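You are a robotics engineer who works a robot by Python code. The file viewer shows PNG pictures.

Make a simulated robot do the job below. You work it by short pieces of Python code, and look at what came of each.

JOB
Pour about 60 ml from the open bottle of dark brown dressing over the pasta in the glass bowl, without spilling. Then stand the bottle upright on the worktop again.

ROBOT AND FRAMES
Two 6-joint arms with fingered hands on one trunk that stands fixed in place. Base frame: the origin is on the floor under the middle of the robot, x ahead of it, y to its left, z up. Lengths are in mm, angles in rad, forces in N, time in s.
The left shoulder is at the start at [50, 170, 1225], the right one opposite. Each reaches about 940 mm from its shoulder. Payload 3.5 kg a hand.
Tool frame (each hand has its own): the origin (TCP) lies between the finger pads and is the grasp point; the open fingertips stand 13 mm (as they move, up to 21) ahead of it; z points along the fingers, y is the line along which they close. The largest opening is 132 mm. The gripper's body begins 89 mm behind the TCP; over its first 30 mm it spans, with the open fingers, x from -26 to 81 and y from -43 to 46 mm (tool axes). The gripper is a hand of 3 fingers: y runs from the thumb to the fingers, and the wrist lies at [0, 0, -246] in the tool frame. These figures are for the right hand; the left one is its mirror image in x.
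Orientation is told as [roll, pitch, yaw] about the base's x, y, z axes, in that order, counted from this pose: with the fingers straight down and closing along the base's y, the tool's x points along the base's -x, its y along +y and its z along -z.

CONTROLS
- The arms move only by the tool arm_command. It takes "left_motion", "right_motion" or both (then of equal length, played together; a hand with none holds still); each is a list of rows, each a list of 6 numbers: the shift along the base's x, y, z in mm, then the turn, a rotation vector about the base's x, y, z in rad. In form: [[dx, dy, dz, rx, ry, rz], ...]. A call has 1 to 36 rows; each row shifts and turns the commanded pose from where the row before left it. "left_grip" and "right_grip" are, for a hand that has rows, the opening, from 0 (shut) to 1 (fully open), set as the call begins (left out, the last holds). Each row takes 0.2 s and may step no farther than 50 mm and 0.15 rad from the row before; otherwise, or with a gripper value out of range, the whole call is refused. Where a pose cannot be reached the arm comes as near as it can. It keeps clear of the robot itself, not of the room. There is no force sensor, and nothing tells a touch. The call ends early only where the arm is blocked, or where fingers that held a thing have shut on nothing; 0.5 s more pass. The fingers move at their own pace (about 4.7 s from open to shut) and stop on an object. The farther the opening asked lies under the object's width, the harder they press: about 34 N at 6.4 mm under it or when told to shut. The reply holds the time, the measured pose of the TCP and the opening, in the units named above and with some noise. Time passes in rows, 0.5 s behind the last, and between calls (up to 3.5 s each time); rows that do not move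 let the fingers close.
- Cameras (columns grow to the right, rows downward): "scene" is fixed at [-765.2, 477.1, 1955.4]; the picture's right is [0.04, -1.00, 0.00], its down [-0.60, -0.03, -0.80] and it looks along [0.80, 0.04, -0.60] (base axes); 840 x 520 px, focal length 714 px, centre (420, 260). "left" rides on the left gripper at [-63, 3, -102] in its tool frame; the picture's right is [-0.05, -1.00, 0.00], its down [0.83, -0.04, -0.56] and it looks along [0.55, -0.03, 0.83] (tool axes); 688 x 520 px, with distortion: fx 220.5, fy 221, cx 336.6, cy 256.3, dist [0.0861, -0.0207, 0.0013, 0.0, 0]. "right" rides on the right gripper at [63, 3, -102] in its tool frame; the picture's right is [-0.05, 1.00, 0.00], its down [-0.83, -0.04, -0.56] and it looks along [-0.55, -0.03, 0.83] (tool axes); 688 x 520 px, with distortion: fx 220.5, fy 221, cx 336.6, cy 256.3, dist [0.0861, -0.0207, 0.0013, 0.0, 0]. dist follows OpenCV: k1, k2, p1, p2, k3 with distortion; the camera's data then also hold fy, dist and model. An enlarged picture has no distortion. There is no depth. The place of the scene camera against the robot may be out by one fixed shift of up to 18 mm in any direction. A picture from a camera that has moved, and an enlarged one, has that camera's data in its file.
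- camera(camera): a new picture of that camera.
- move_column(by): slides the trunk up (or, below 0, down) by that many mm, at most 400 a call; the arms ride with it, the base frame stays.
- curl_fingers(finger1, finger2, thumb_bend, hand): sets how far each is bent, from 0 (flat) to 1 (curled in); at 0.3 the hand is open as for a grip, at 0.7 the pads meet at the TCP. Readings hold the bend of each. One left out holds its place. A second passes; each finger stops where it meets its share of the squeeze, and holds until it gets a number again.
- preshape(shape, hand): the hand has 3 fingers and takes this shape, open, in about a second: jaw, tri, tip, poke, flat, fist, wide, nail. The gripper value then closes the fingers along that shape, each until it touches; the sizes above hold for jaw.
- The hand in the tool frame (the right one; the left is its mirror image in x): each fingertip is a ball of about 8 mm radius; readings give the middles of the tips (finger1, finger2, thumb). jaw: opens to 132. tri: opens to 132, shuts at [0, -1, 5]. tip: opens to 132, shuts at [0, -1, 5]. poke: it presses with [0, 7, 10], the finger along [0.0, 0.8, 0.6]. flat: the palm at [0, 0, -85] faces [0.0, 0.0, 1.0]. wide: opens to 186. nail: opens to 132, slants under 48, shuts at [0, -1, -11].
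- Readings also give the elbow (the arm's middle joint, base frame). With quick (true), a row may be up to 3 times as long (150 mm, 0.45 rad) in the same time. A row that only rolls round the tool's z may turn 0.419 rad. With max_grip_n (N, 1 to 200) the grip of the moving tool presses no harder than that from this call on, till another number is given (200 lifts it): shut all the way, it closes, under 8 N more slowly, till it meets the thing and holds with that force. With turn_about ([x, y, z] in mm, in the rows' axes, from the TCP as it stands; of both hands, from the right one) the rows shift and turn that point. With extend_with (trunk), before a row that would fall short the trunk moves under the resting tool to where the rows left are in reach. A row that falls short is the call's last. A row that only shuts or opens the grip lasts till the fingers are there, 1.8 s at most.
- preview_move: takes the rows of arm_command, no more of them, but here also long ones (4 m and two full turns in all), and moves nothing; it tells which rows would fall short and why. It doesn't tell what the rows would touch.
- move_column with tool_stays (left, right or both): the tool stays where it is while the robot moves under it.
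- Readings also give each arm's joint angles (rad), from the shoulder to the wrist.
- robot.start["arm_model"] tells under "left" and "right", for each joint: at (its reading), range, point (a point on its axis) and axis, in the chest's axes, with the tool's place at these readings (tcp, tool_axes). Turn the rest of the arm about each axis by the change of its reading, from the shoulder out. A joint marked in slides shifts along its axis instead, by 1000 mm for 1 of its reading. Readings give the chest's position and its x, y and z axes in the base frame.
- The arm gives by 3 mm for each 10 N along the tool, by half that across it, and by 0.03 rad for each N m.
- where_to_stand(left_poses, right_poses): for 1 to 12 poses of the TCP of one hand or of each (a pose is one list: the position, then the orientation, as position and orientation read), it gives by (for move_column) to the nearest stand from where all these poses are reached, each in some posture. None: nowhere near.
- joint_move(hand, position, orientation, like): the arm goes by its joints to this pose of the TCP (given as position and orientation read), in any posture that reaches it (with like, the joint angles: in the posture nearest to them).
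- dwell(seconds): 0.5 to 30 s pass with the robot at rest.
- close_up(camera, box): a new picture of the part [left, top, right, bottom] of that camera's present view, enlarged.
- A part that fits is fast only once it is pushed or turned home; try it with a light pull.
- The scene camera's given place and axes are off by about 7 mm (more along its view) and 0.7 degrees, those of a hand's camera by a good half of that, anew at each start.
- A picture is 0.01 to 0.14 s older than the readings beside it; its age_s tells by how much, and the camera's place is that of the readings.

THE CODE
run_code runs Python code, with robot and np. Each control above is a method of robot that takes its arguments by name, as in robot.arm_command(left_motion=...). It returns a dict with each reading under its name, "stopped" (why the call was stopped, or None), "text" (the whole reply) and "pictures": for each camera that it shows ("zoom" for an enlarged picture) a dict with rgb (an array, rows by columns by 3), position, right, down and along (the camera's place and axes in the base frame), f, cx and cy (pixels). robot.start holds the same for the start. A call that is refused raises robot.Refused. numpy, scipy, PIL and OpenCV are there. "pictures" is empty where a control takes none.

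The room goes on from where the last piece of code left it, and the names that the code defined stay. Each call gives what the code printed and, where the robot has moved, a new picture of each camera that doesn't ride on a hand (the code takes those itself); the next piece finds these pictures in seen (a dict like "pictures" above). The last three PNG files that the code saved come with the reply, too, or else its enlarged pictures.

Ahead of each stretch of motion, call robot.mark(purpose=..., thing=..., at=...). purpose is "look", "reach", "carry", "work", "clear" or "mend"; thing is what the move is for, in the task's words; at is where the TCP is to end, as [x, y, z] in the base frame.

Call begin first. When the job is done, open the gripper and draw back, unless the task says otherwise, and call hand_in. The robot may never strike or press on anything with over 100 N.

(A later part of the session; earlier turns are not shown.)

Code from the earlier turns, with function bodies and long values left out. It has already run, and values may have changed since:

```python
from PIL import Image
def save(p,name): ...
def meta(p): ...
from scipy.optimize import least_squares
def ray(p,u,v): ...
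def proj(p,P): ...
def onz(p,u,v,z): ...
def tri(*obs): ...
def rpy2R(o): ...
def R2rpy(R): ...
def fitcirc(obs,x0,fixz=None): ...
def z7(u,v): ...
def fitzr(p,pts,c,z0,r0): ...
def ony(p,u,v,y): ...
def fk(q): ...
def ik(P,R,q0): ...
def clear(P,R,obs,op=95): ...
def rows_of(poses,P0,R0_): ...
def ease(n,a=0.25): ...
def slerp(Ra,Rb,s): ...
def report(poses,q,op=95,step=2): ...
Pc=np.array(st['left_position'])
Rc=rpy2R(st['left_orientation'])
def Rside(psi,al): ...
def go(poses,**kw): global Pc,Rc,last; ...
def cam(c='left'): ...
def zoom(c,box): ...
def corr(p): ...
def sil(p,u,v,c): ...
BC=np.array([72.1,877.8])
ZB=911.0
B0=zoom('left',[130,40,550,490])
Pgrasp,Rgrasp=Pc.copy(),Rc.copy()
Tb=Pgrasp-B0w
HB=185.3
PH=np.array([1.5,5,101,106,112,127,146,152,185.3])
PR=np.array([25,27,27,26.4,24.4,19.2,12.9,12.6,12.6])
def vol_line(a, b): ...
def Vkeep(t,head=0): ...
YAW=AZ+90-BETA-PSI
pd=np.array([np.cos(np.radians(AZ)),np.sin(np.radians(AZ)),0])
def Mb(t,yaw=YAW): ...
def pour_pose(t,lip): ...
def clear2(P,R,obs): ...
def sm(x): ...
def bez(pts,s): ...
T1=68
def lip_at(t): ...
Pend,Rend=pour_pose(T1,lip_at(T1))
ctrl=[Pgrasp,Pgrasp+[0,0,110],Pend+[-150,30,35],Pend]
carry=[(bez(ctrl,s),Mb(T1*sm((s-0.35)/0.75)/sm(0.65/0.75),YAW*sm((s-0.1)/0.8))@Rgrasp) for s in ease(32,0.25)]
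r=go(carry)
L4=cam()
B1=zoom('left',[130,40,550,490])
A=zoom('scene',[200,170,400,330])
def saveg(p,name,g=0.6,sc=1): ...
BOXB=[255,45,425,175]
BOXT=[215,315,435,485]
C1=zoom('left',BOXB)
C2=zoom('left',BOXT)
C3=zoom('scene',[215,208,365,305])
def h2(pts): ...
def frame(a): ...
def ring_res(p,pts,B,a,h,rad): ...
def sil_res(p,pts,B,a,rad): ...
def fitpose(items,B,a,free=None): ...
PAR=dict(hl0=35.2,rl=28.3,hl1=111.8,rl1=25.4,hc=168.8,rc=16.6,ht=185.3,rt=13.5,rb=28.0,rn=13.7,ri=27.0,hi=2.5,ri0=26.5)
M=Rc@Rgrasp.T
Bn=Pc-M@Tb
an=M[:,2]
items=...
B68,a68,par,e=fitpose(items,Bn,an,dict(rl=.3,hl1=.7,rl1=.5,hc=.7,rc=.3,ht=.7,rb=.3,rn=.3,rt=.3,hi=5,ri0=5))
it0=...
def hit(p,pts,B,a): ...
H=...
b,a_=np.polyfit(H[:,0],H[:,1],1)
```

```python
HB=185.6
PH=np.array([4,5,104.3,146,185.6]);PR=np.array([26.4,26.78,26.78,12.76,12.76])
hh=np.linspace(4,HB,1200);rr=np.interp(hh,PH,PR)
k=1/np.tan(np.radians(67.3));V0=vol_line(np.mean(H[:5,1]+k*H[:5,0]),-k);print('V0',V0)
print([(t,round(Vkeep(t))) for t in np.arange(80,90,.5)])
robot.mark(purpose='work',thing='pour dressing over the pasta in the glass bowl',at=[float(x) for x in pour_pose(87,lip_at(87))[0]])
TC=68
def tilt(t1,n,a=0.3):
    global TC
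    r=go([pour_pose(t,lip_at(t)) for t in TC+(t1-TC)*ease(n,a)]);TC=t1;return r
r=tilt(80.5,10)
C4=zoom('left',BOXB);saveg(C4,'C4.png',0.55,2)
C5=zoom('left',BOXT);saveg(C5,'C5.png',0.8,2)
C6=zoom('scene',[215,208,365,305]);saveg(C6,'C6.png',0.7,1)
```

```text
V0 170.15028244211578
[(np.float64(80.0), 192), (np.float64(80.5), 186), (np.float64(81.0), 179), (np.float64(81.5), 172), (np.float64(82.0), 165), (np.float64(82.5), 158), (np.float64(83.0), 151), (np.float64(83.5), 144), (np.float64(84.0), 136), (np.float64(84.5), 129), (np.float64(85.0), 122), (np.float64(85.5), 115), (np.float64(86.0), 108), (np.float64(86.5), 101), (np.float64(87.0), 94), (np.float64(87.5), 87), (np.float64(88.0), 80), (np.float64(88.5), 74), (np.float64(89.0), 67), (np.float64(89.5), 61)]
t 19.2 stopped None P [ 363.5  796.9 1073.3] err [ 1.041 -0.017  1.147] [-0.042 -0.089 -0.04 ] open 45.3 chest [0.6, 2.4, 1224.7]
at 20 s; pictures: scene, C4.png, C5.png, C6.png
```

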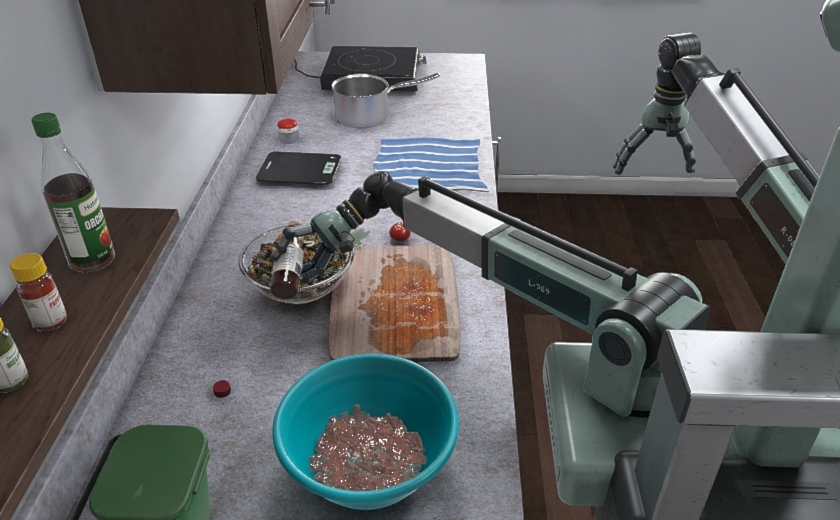

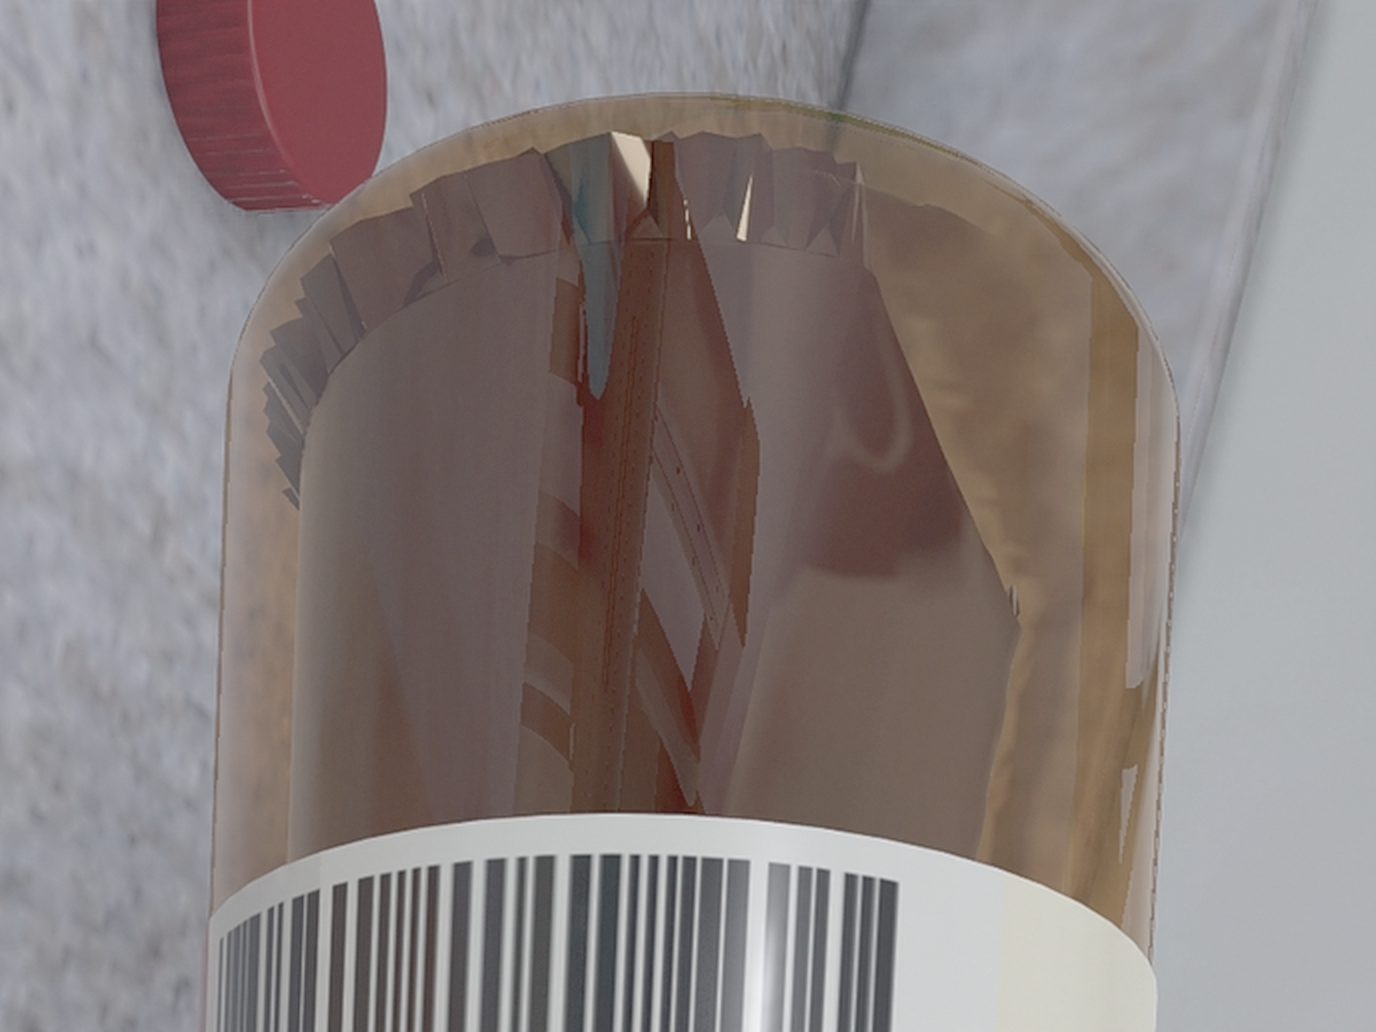

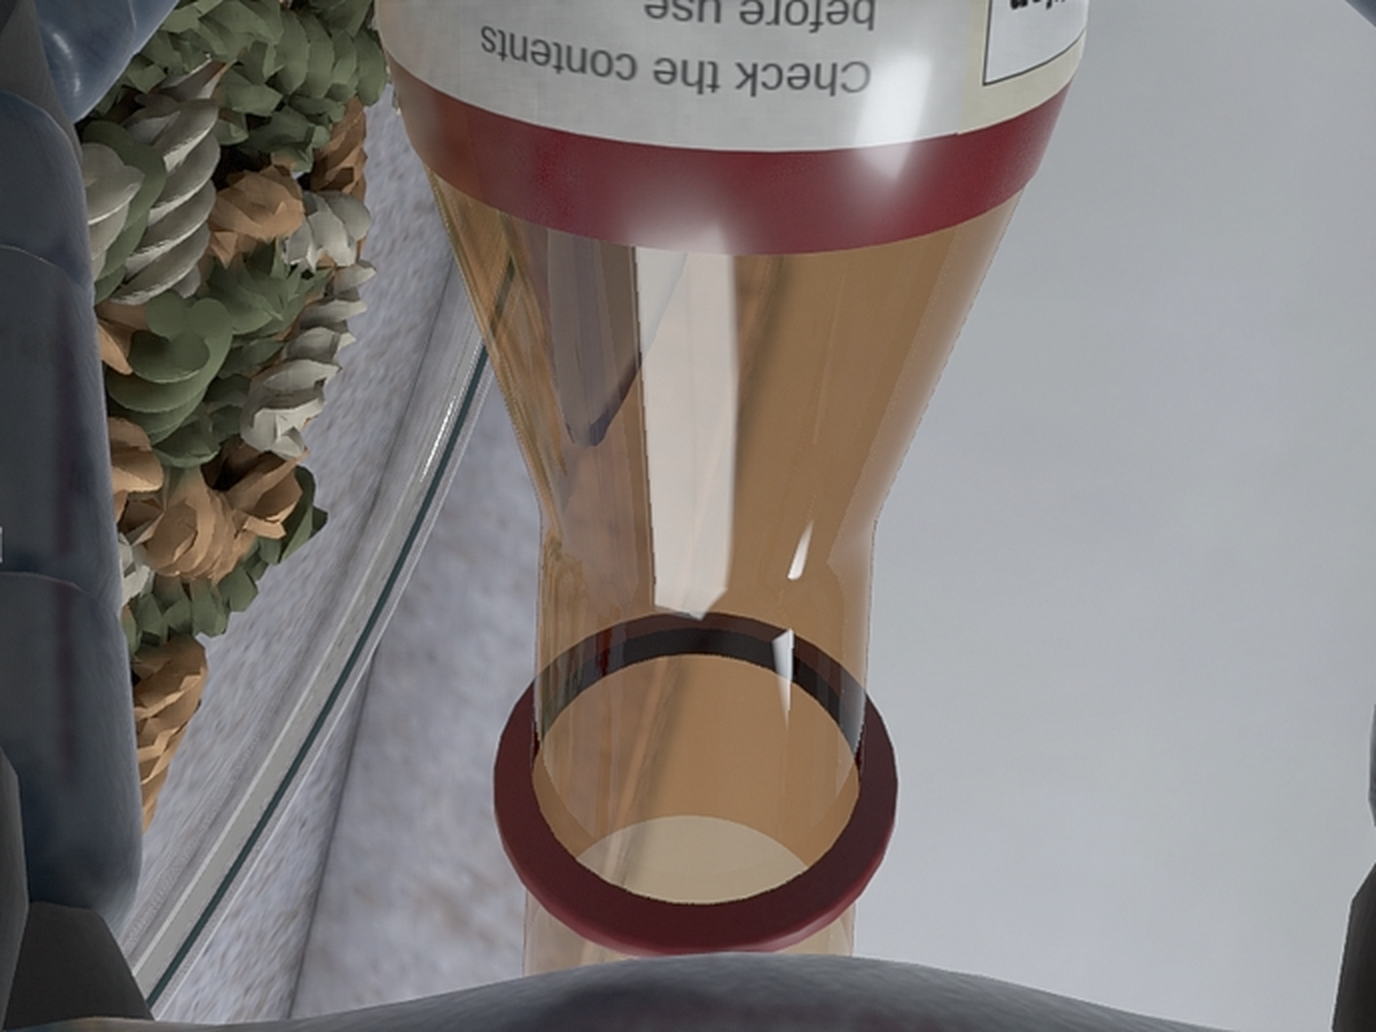

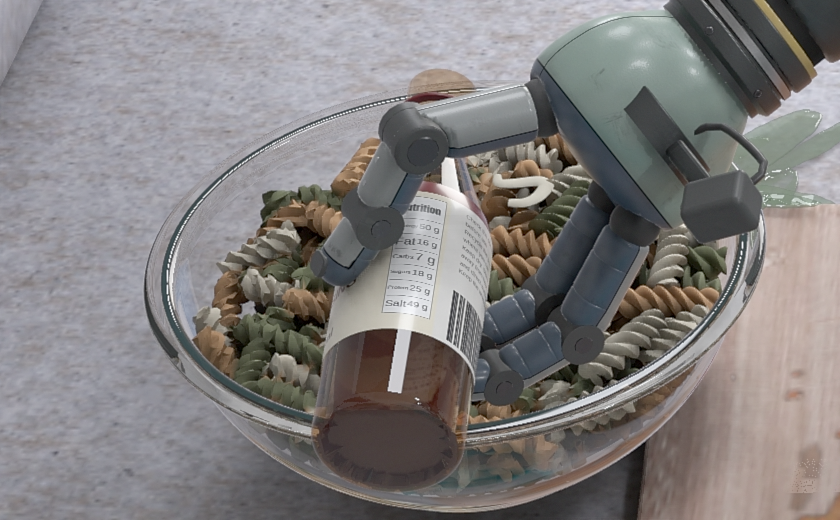

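```python
def sheet(ps,name,cols=3,g=0.8,sc=0.7):
    ims=[np.asarray(Image.fromarray(((np.asarray(p['rgb'])/255.)**g*255).astype(np.uint8)).resize((int(688*sc),int(516*sc)),Image.LANCZOS)) for p in ps]
    while len(ims)%cols: ims.append(np.zeros_like(ims[0]))
    Image.fromarray(np.vstack([np.hstack(ims[i:i+cols]) for i in range(0,len(ims),cols)])).save(name)
r=tilt(86.4,12)
seq=[zoom('left',BOXT)]
for i in range(2):
    d=robot.dwell(seconds=0.7);print(d['time']);seq.append(zoom('left',BOXT))
sheet(seq,'seq.png',sc=0.9)
L5=cam();saveg(L5,'L5.png',0.8,2)
C6=zoom('scene',[215,208,365,305]);saveg(C6,'C6.png',0.7,1.5)
```

```text
t 22.4 stopped None P [ 363.8  797.4 1073.6] err [1.716 0.515 1.124] [-0.198 -0.187 -0.078] open 45.3 chest [0.6, 2.4, 1224.7]
24.1
25.9
at 29 s; pictures: scene, seq.png, L5.png, C6.png
```

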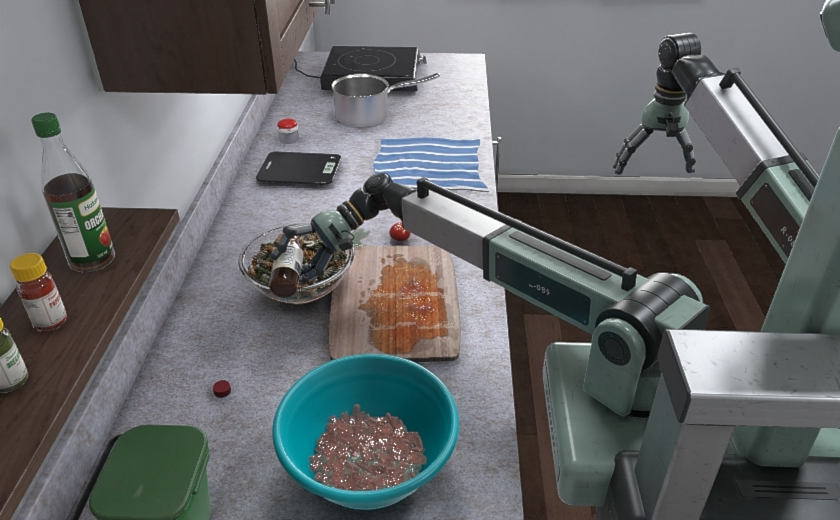

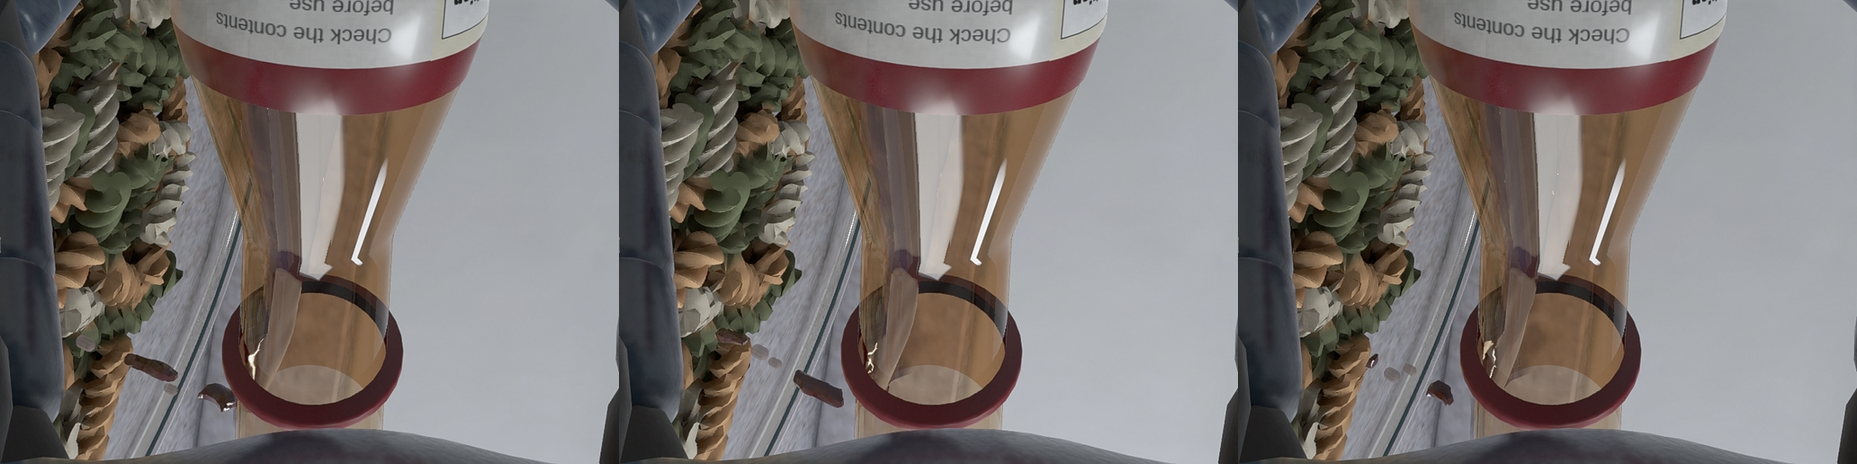

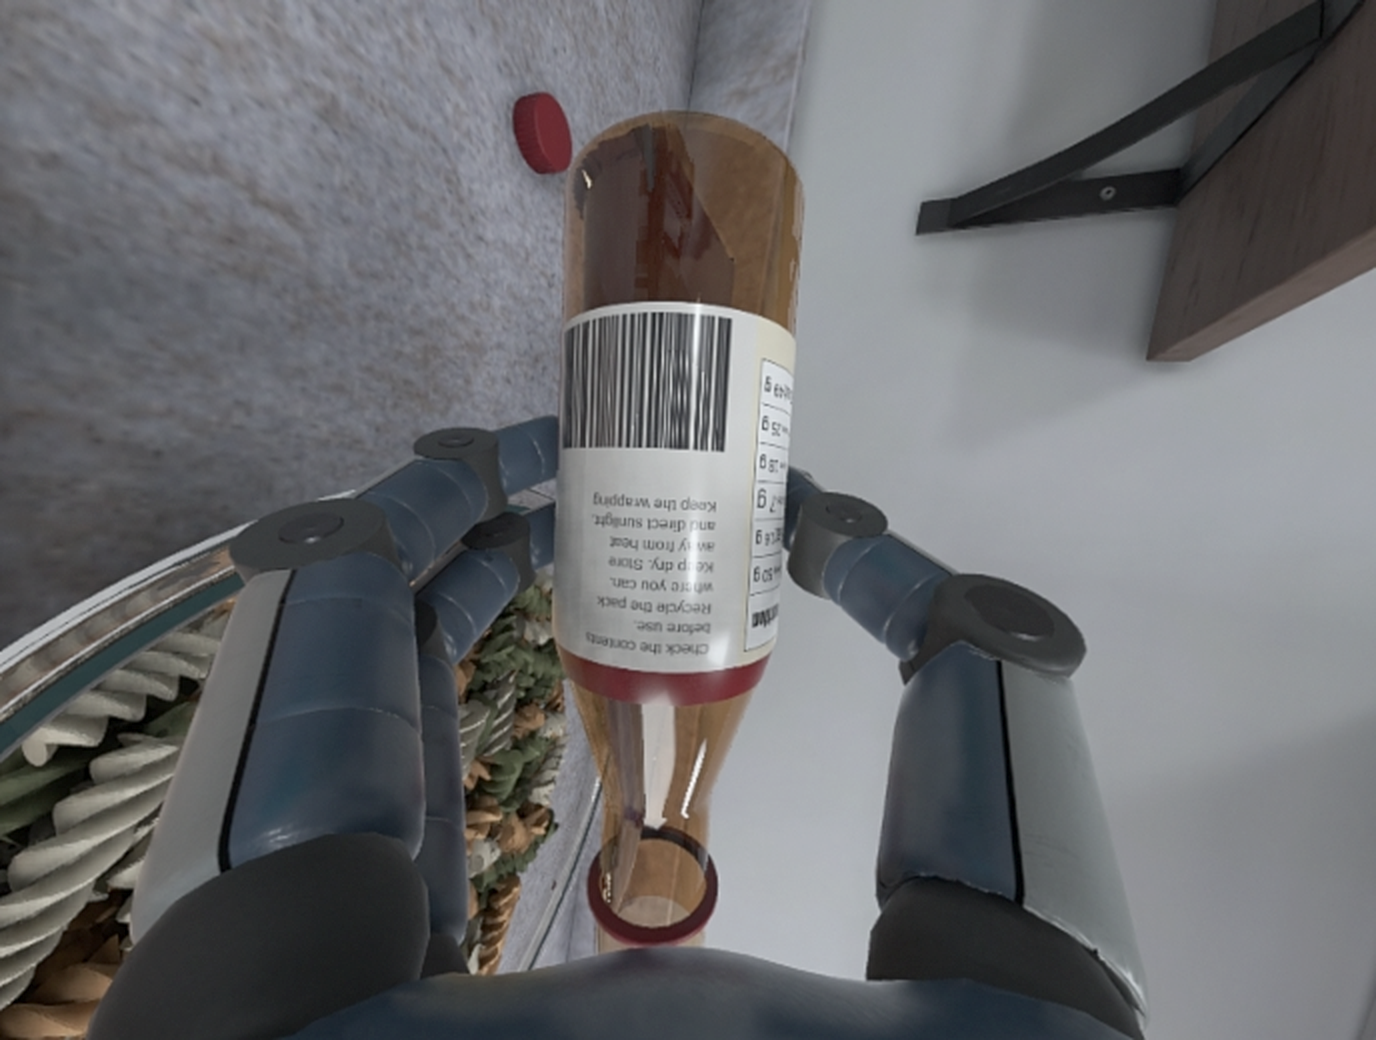

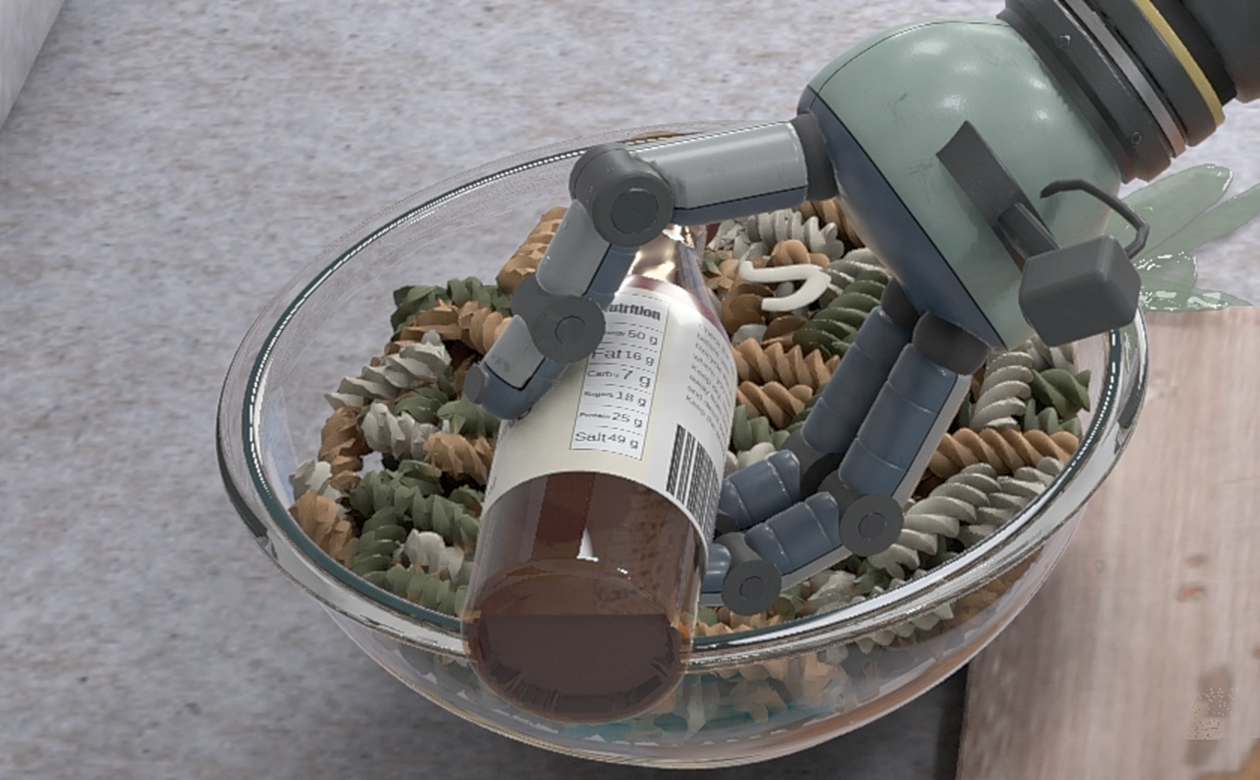

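```python
D1=zoom('left',BOXB);saveg(D1,'D1.png',0.55,2)
D2=zoom('left',BOXT);saveg(D2,'D2.png',0.8,2)
def camR(p): return np.c_[p['right'],p['down'],p['along']]
Bcam=camR(C1).T@(B68-C1['position']);acam=camR(C1).T@a68
def bpose(p): return p['position']+camR(p)@Bcam,camR(p)@acam
def chord(p,pts,h0=4):
    B,a=bpose(p);a,e,f=frame(a);up=f if f[2]>0 else -f;out=[]
    for q in pts:
        o,d=ray(p,*q);t=(h0-(o-B)@a)/(d@a);X=o+t*d-B;out.append([X@e,X@up])
    return np.array(out),np.degrees(np.arccos(a[2]))
c4,t4=chord(C4,h2([(875,280),(920,395),(960,490),(1005,590)]));print(c4,t4)
from scipy.optimize import brentq
def Vs(s4,t):
    k=1/np.tan(np.radians(t));return vol_line(s4+4*k,-k)
print(Vs(c4[:,1].mean(),t4+.55),'expected s',brentq(lambda s:Vs(s,t4+.55)-V0,0,40))
print(np.degrees(np.arccos(bpose(D1)[1][2])))
```

```text
[[-12.666  14.511]
 [ -3.323  14.342]
 [  5.886  14.335]
 [ 17.476  14.506]] 79.29778381840906
157.49591226056586 expected s 16.28604750817654
85.08450219545121
at 32 s; pictures: D1.png, D2.png
```

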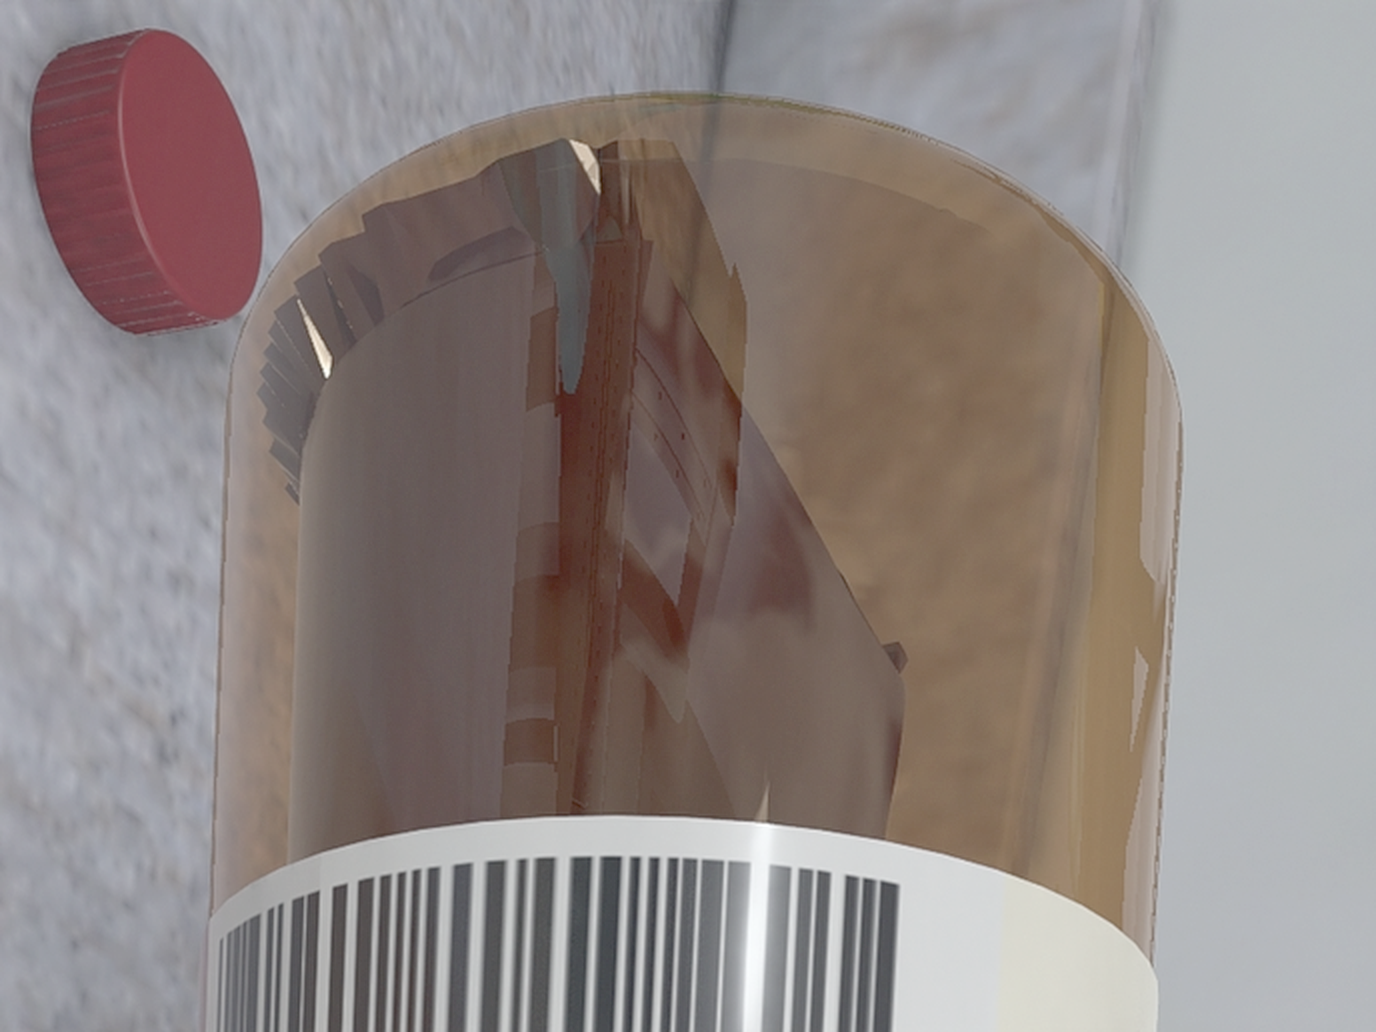

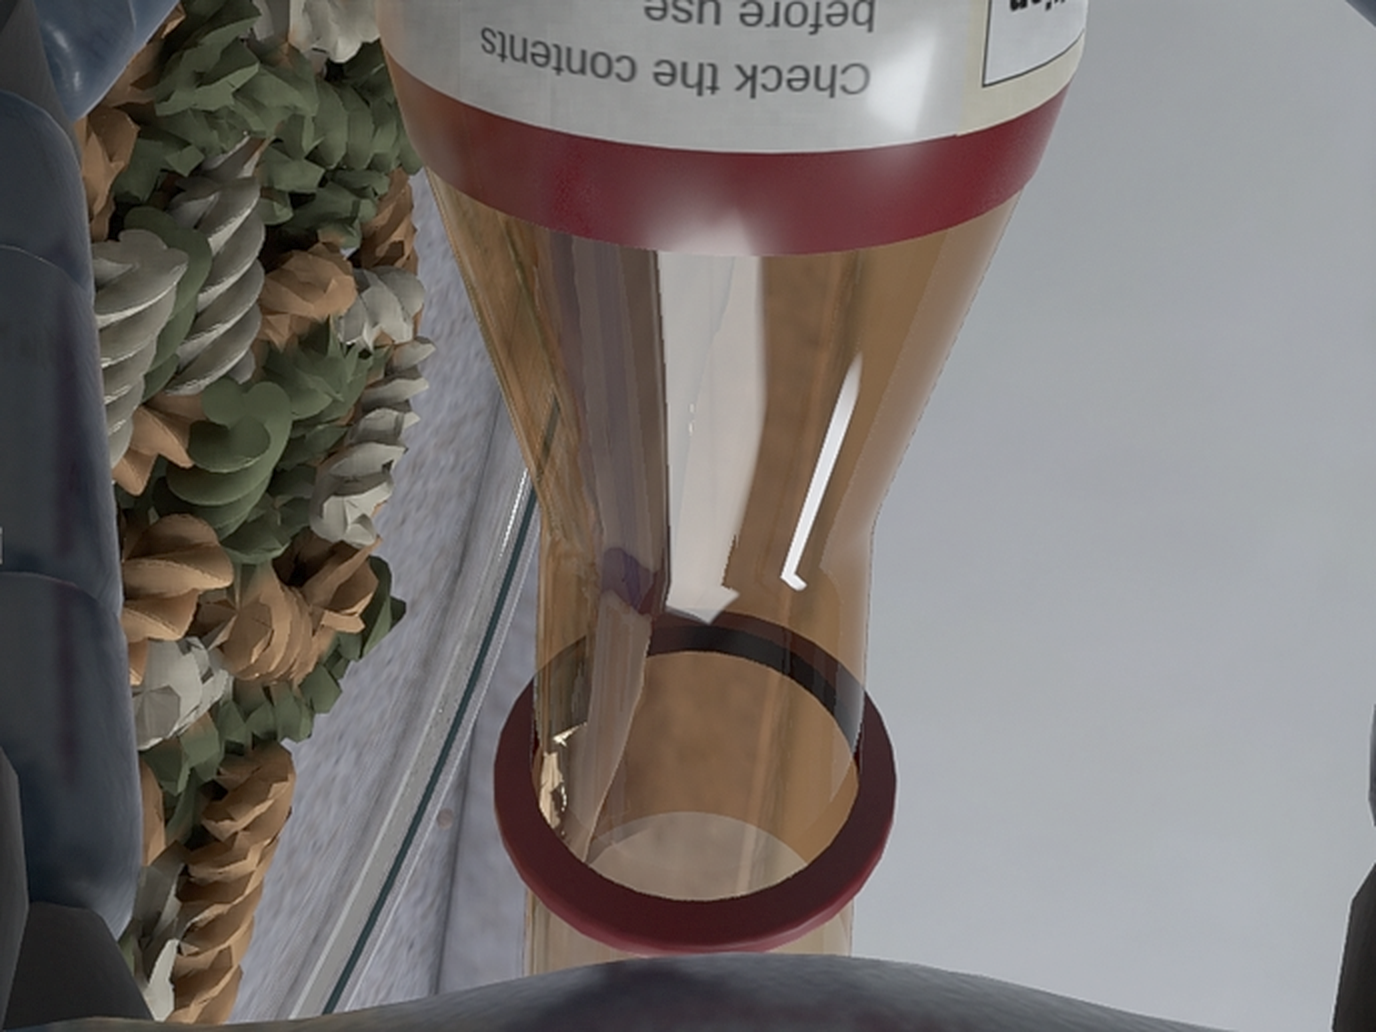

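```python
def refit(Pb,Pt,lab,top,col,mouth):
    it=[('r',Pb,h2(lab),'hl0','rl'),('s',Pb,h2([(228,420),(221,620),(213,860),(1179,480),(1168,700),(1155,900)]),None,'rb'),
    ('r',Pt,h2(top),'hl1','rl1'),('r',Pt,h2(col),'hc','rc'),('r',Pt,h2(mouth),'ht','rt')]
    # keep both crops in one camera pose
    return fitpose(it,*bpose(Pb))
def same(p,q):
    p=dict(p)
    for k in('position','right','down','along'):p[k]=q[k]
    return p
C5s=same(C5,C4);D2s=same(D2,D1)
B80,a80,_,e=refit(C4,C5s,[(270,870),(400,833),(520,817),(640,813),(780,821),(920,846),(1040,883),(1112,922)],[(500,211),(590,240),(760,254),(900,241),(1022,189)],[(494,783),(600,934),(810,928),(898,788),(700,612)],[(577,858),(690,816),(808,866)]);print(np.degrees(np.arccos(a80[2])),e)
B86,a86,_,e=refit(D1,D2s,[(270,872),(400,835),(520,819),(640,815),(780,823),(920,848),(1040,885),(1112,923)],[(500,212),(590,241),(760,256),(900,242),(1022,189)],[(494,780),(600,931),(810,924),(896,785),(700,610)],[(590,846),(690,812),(808,863)]);print(np.degrees(np.arccos(a86[2])),e)
def fitring(p,pts,B,a):
    s=least_squares(lambda x:ring_res(p,pts,B,a,x[0],x[1]),[6,24]);return s.x,np.abs(s.fun).max()
print(fitring(C4,h2([(305,432),(330,374),(370,331),(440,288),(500,264),(580,245),(680,239),(780,246),(835,255)]),B80,a80))
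print(fitring(D1,h2([(305,432),(330,377),(405,305),(470,273),(540,254),(640,241)]),B86,a86))
def silhr(p,pts,B,a):
    out=[]
    for q in pts:
        o,d=ray(p,*q);n=np.cross(d,a);n/=np.linalg.norm(n);t=np.linalg.lstsq(np.c_[d,-a],B-o,rcond=None)[0];out.append([t[1],abs((o-B)@n)])
    return np.array(out)
print(silhr(D1,h2([(299,520),(294,700),(288,855)]),B86,a86))
print(silhr(D2s,h2([(537,228),(558,350),(580,450),(600,545),(599,595),(588,700)]),B86,a86))
print('outer',silhr(D2s,h2([(430,180),(480,335),(541,512),(538,600)]),B86,a86))
def chord2(p,pts,B,a,h0):
    a,e,f=frame(a);up=f if f[2]>0 else -f;out=[]
    for q in pts:
        o,d=ray(p,*q);t=(h0-(o-B)@a)/(d@a);X=o+t*d-B;out.append([X@e,X@up])
    return np.array(out)
def far(p,pts,B,a,rad,sgn=1):
    a,e,f=frame(a);up=f if f[2]>0 else -f;out=[]
    for q in pts:
        o,d=ray(p,*q);o=o-B;o2=o-(o@a)*a;d2=d-(d@a)*a;A=d2@d2;b=o2@d2;c=o2@o2-rad**2;t=(-b+sgn*np.sqrt(b*b-A*c))/A;X=o+t*d;out.append([X@a,X@up,X[2]])
    return np.array(out)
for h0 in(4,5,6,7):
    print(h0,chord2(C4,h2([(875,280),(920,395),(960,490),(1005,590)]),B80,a80,h0)[:,1],chord2(D1,h2([(680,290),(745,410),(810,525),(895,672)]),B86,a86,h0)[:,1])
print(far(C4,h2([(1012,650),(997,740),(978,855)]),B80,a80,23.8));print(far(D1,h2([(903,710),(895,780),(886,835)]),B86,a86,23.8))
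```

```text
79.44244719519834 0.17200169089692738
85.311561635201 0.14981001820786918
(array([ 6.764, 23.501]), np.float64(0.08663755658223764))
(array([ 6.726, 23.427]), np.float64(0.10603478477367775))
[[10.292 23.494]
 [20.3   23.43 ]
 [29.027 23.47 ]]
[[122.687  14.916]
 [132.965  12.861]
 [141.532  10.763]
 [149.741   8.817]
 [154.022   8.729]
 [163.006   9.274]]
outer [[117.838  23.374]
 [130.995  19.093]
 [146.46   13.716]
 [153.913  13.68 ]]
4 [14.401 14.212 14.186 14.331] [4.899 4.619 4.451 4.306]
5 [14.862 14.676 14.65  14.794] [5.518 5.242 5.077 4.934]
6 [15.323 15.14  15.115 15.256] [6.137 5.865 5.703 5.562]
7 [15.785 15.604 15.579 15.718] [6.756 6.489 6.329 6.19 ]
[[ 7.388 14.749 15.853]
 [12.824 13.908 16.022]
 [19.972 12.847 16.289]]
[[ 8.215  5.985  6.636]
 [12.932  5.638  6.676]
 [16.621  5.15   6.491]]
at 32 s; pictures: none, as the robot has not moved
```

```python
def onlevel(p,pts,B,a,s0,t):
    a,e,f=frame(a);up=f if f[2]>0 else -f;k=1/np.tan(np.radians(t));n=up+k*a;out=[]
    for q in pts:
        o,d=ray(p,*q);o=o-B;tt=(s0+6.75*k-o@n)/(d@n);X=o+tt*d;out.append([X@a,np.hypot(X@e,X@up),X@e,X@up])
    return np.array(out)
print(onlevel(D2s,h2([(735,262),(712,345),(692,420),(680,520),(652,625),(640,690),(615,770),(590,850)]),B86,a86,6.3,85.86))
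print(onlevel(C5s,h2([(688,255),(640,365),(600,440),(575,440),(555,380),(530,300),(512,220)]),B80,a80,15.55,79.99))
def mkV(ph,pr):
    h=np.linspace(ph[0],ph[-1],1500);r_=np.interp(h,ph,pr)
    def V(s0,t,h0=6.75):
        s=np.clip((s0-(h-h0)/np.tan(np.radians(t)))/r_,-1,1);return (r_**2*(np.arcsin(s)+np.pi/2+s*np.sqrt(1-s*s))).sum()*(h[1]-h[0])/1000
    return V
VL=mkV(PH,PR);VS=mkV([6.75,85,150,185.6],[23.47,23.47,8.8,8.8]);VM=mkV([6.75,103,146,185.6],[23.47,23.47,9.4,9.4])
for n,V in(('L',VL),('M',VM),('S',VS)): print(n,'full',V(500,80),'A',V(22.46,67.3,27.98),'B',V(15.55,79.99),'now',V(6.3,85.86))
for t in np.arange(86,92.1,.5):
    s0=-6.65+178.85/np.tan(np.radians(t));print(t,round(s0,1),[round(V(15.55,79.99)-V(s0,t),1) for V in(VL,VM,VS)])
D3=zoom('left',[275,385,385,480]);saveg(D3,'D3.png',0.8,2)
D4=zoom('left',[275,335,385,420]);saveg(D4,'D4.png',0.9,2)
```

```text
[[130.601   9.718   9.346  -2.665]
 [136.71    6.883   6.141  -3.107]
 [142.13    4.968   3.527  -3.499]
 [151.149   5.369   3.404  -4.152]
 [158.296   4.671  -0.136  -4.669]
 [163.42    5.165  -1.127  -5.04 ]
 [167.945   6.967  -4.442  -5.368]
 [172.27    9.497  -7.611  -5.681]]
[[129.719   9.324   7.003  -6.155]
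 [137.001   7.517   1.071  -7.44 ]
 [140.728   9.175  -4.314  -8.098]
 [137.686  12.101  -9.448  -7.561]
 [129.333  16.617 -15.462  -6.087]
 [119.747  22.632 -22.201  -4.395]
 [111.833  27.269 -27.104  -2.998]]
L full 299.71771842781794 A 169.9985856481241 B 169.6395331771541 now 156.66376756922625
M full 216.39192170797492 A 126.7094398716307 B 127.02304208822875 now 114.39200106164319
S full 201.01590300464213 A 122.80679290555304 B 120.61266127148505 now 107.23562506891955
86.0 5.9 [np.float64(15.0), np.float64(14.3), np.float64(15.0)]
86.5 4.3 [np.float64(22.2), np.float64(20.4), np.float64(20.9)]
87.0 2.7 [np.float64(29.5), np.float64(26.4), np.float64(26.8)]
87.5 1.2 [np.float64(36.7), np.float64(32.5), np.float64(32.7)]
88.0 -0.4 [np.float64(43.9), np.float64(38.5), np.float64(38.5)]
88.5 -2.0 [np.float64(51.1), np.float64(44.5), np.float64(44.3)]
89.0 -3.5 [np.float64(58.2), np.float64(50.4), np.float64(50.1)]
89.5 -5.1 [np.float64(65.3), np.float64(56.3), np.float64(55.8)]
90.0 -6.6 [np.float64(72.3), np.float64(62.1), np.float64(61.5)]
90.5 -8.2 [np.float64(79.2), np.float64(67.8), np.float64(67.0)]
91.0 -9.8 [np.float64(86.1), np.float64(73.4), np.float64(72.4)]
91.5 -11.3 [np.float64(92.8), np.float64(78.9), np.float64(77.7)]
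92.0 -12.9 [np.float64(99.4), np.float64(84.2), np.float64(82.9)]
at 32 s; pictures: D3.png, D4.png
```

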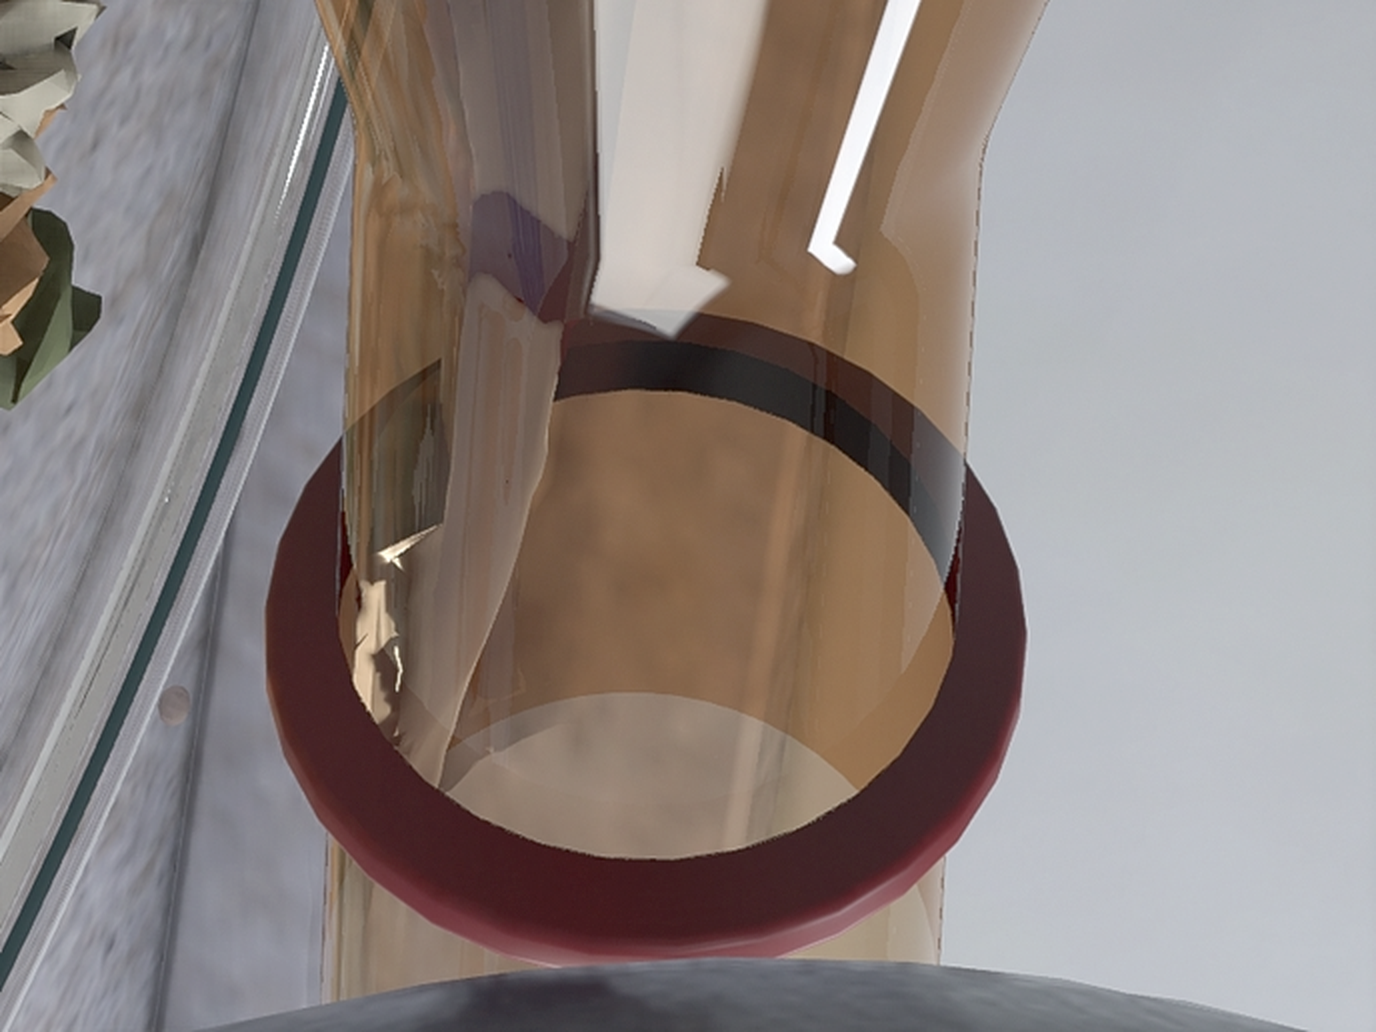

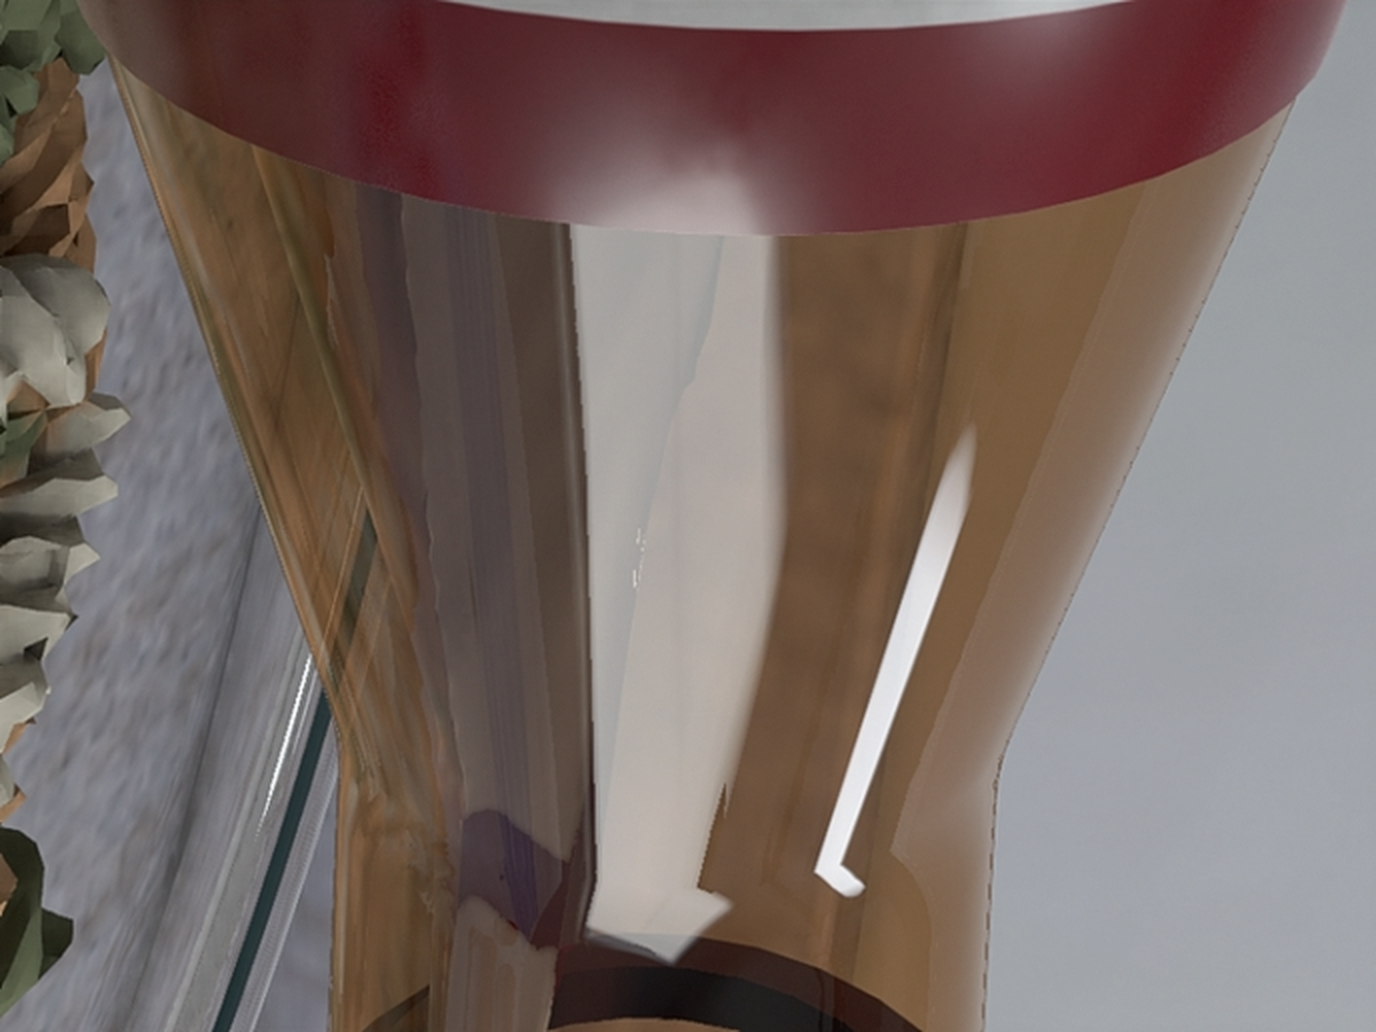

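```python
robot.mark(purpose='work',thing='pour dressing over the pasta in the glass bowl',at=[float(x) for x in pour_pose(90.2,lip_at(90.2))[0]])
r=tilt(90.2,7)
seq=[zoom('left',BOXT),zoom('left',BOXB)]
for i in range(2):
    d=robot.dwell(seconds=0.7);print(d['time']);seq+=[zoom('left',BOXT),zoom('left',BOXB)]
seq2=seq
sheet(seq[0::2]+seq[1::2],'seq.png',g=0.65,sc=0.9)
```

```text
t 33.9 stopped None P [ 365.1  797.6 1073.9] err [2.615 0.68  1.22 ] [-0.167 -0.024 -0.028] open 45.3 chest [0.5, 2.3, 1224.7]
36.2
38.5
at 40 s; pictures: scene, seq.png
```

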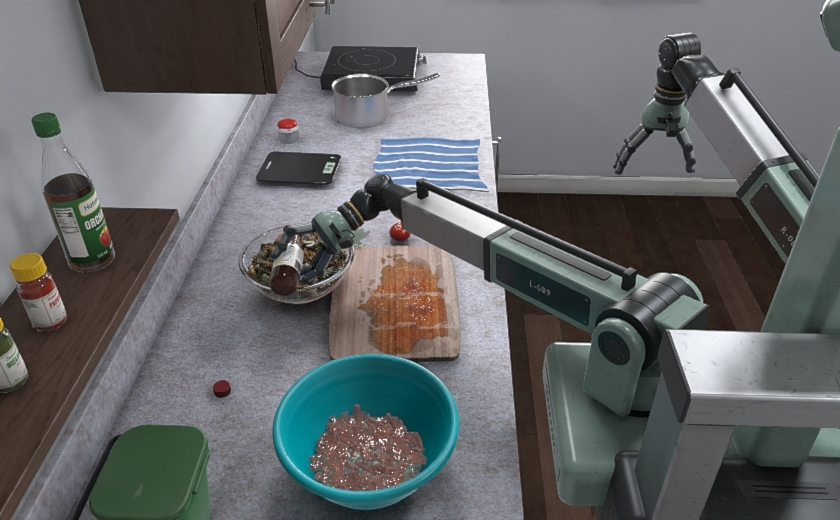

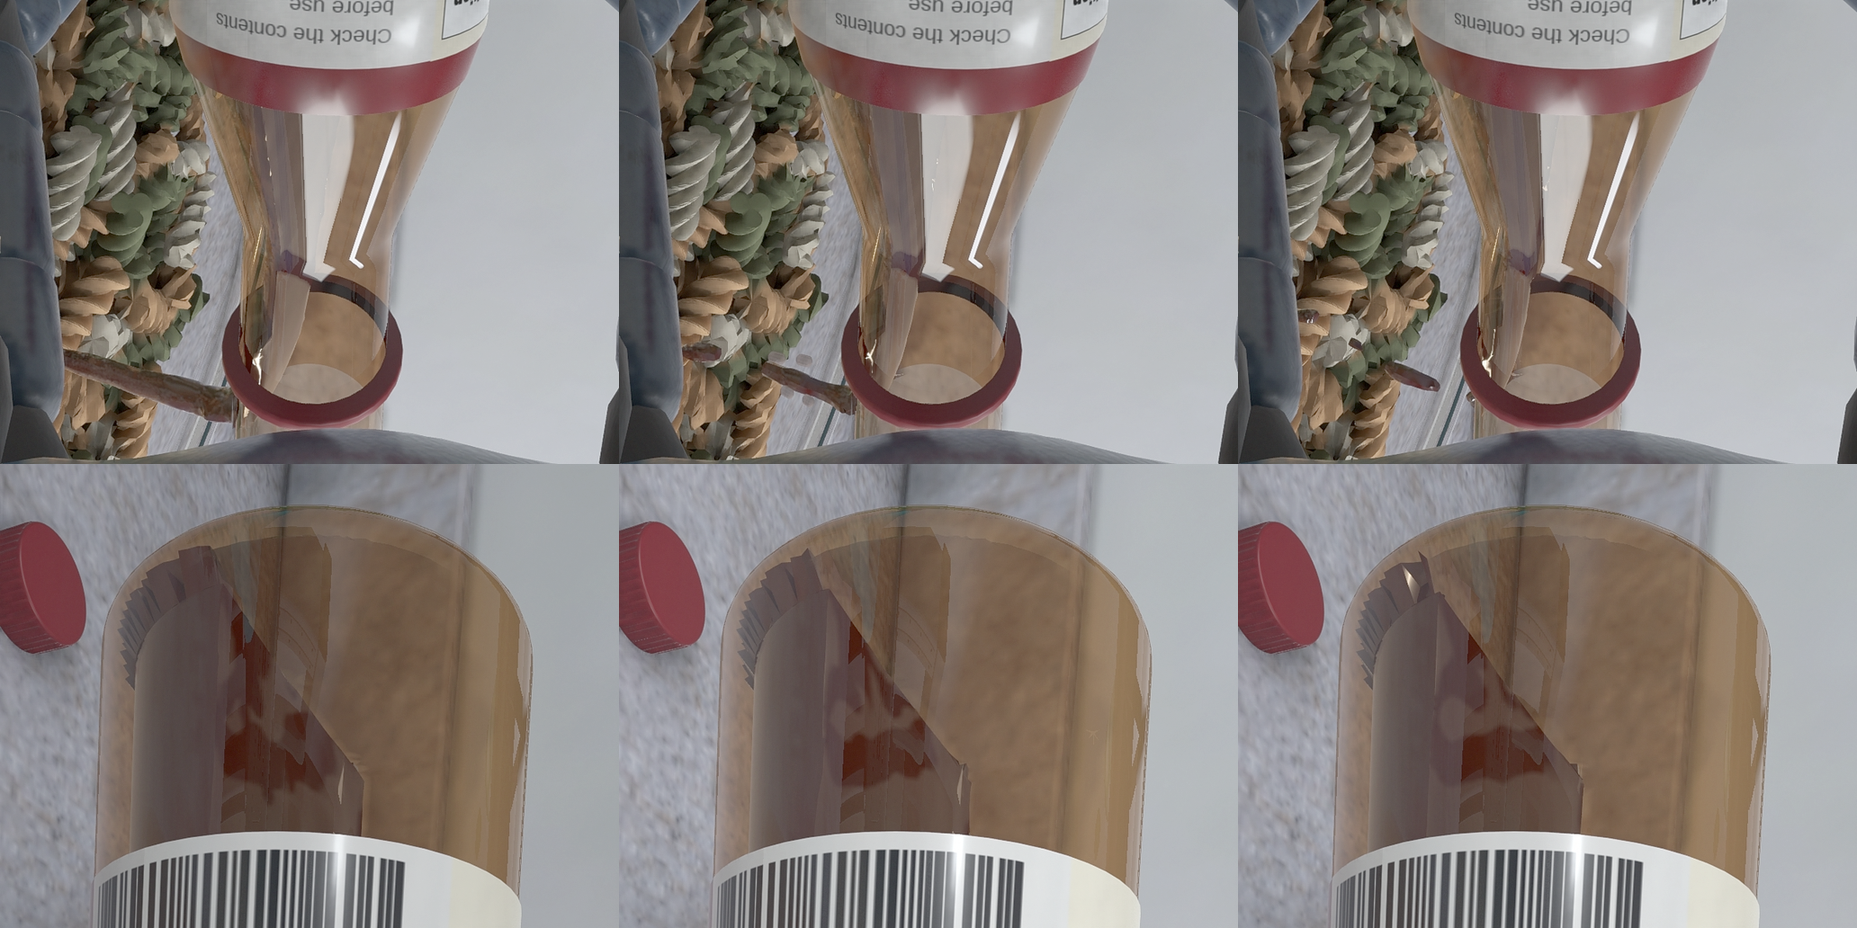

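```python
E1=zoom('left',BOXB);saveg(E1,'E1.png',0.55,2)
E2=zoom('left',BOXT);saveg(E2,'E2.png',0.8,2)
E3=zoom('scene',[215,208,365,305]);saveg(E3,'E3.png',0.7,1.5)
print(np.degrees(np.arccos(bpose(E1)[1][2])))
```

```text
88.94869964018294
at 44 s; pictures: E1.png, E2.png, E3.png
```

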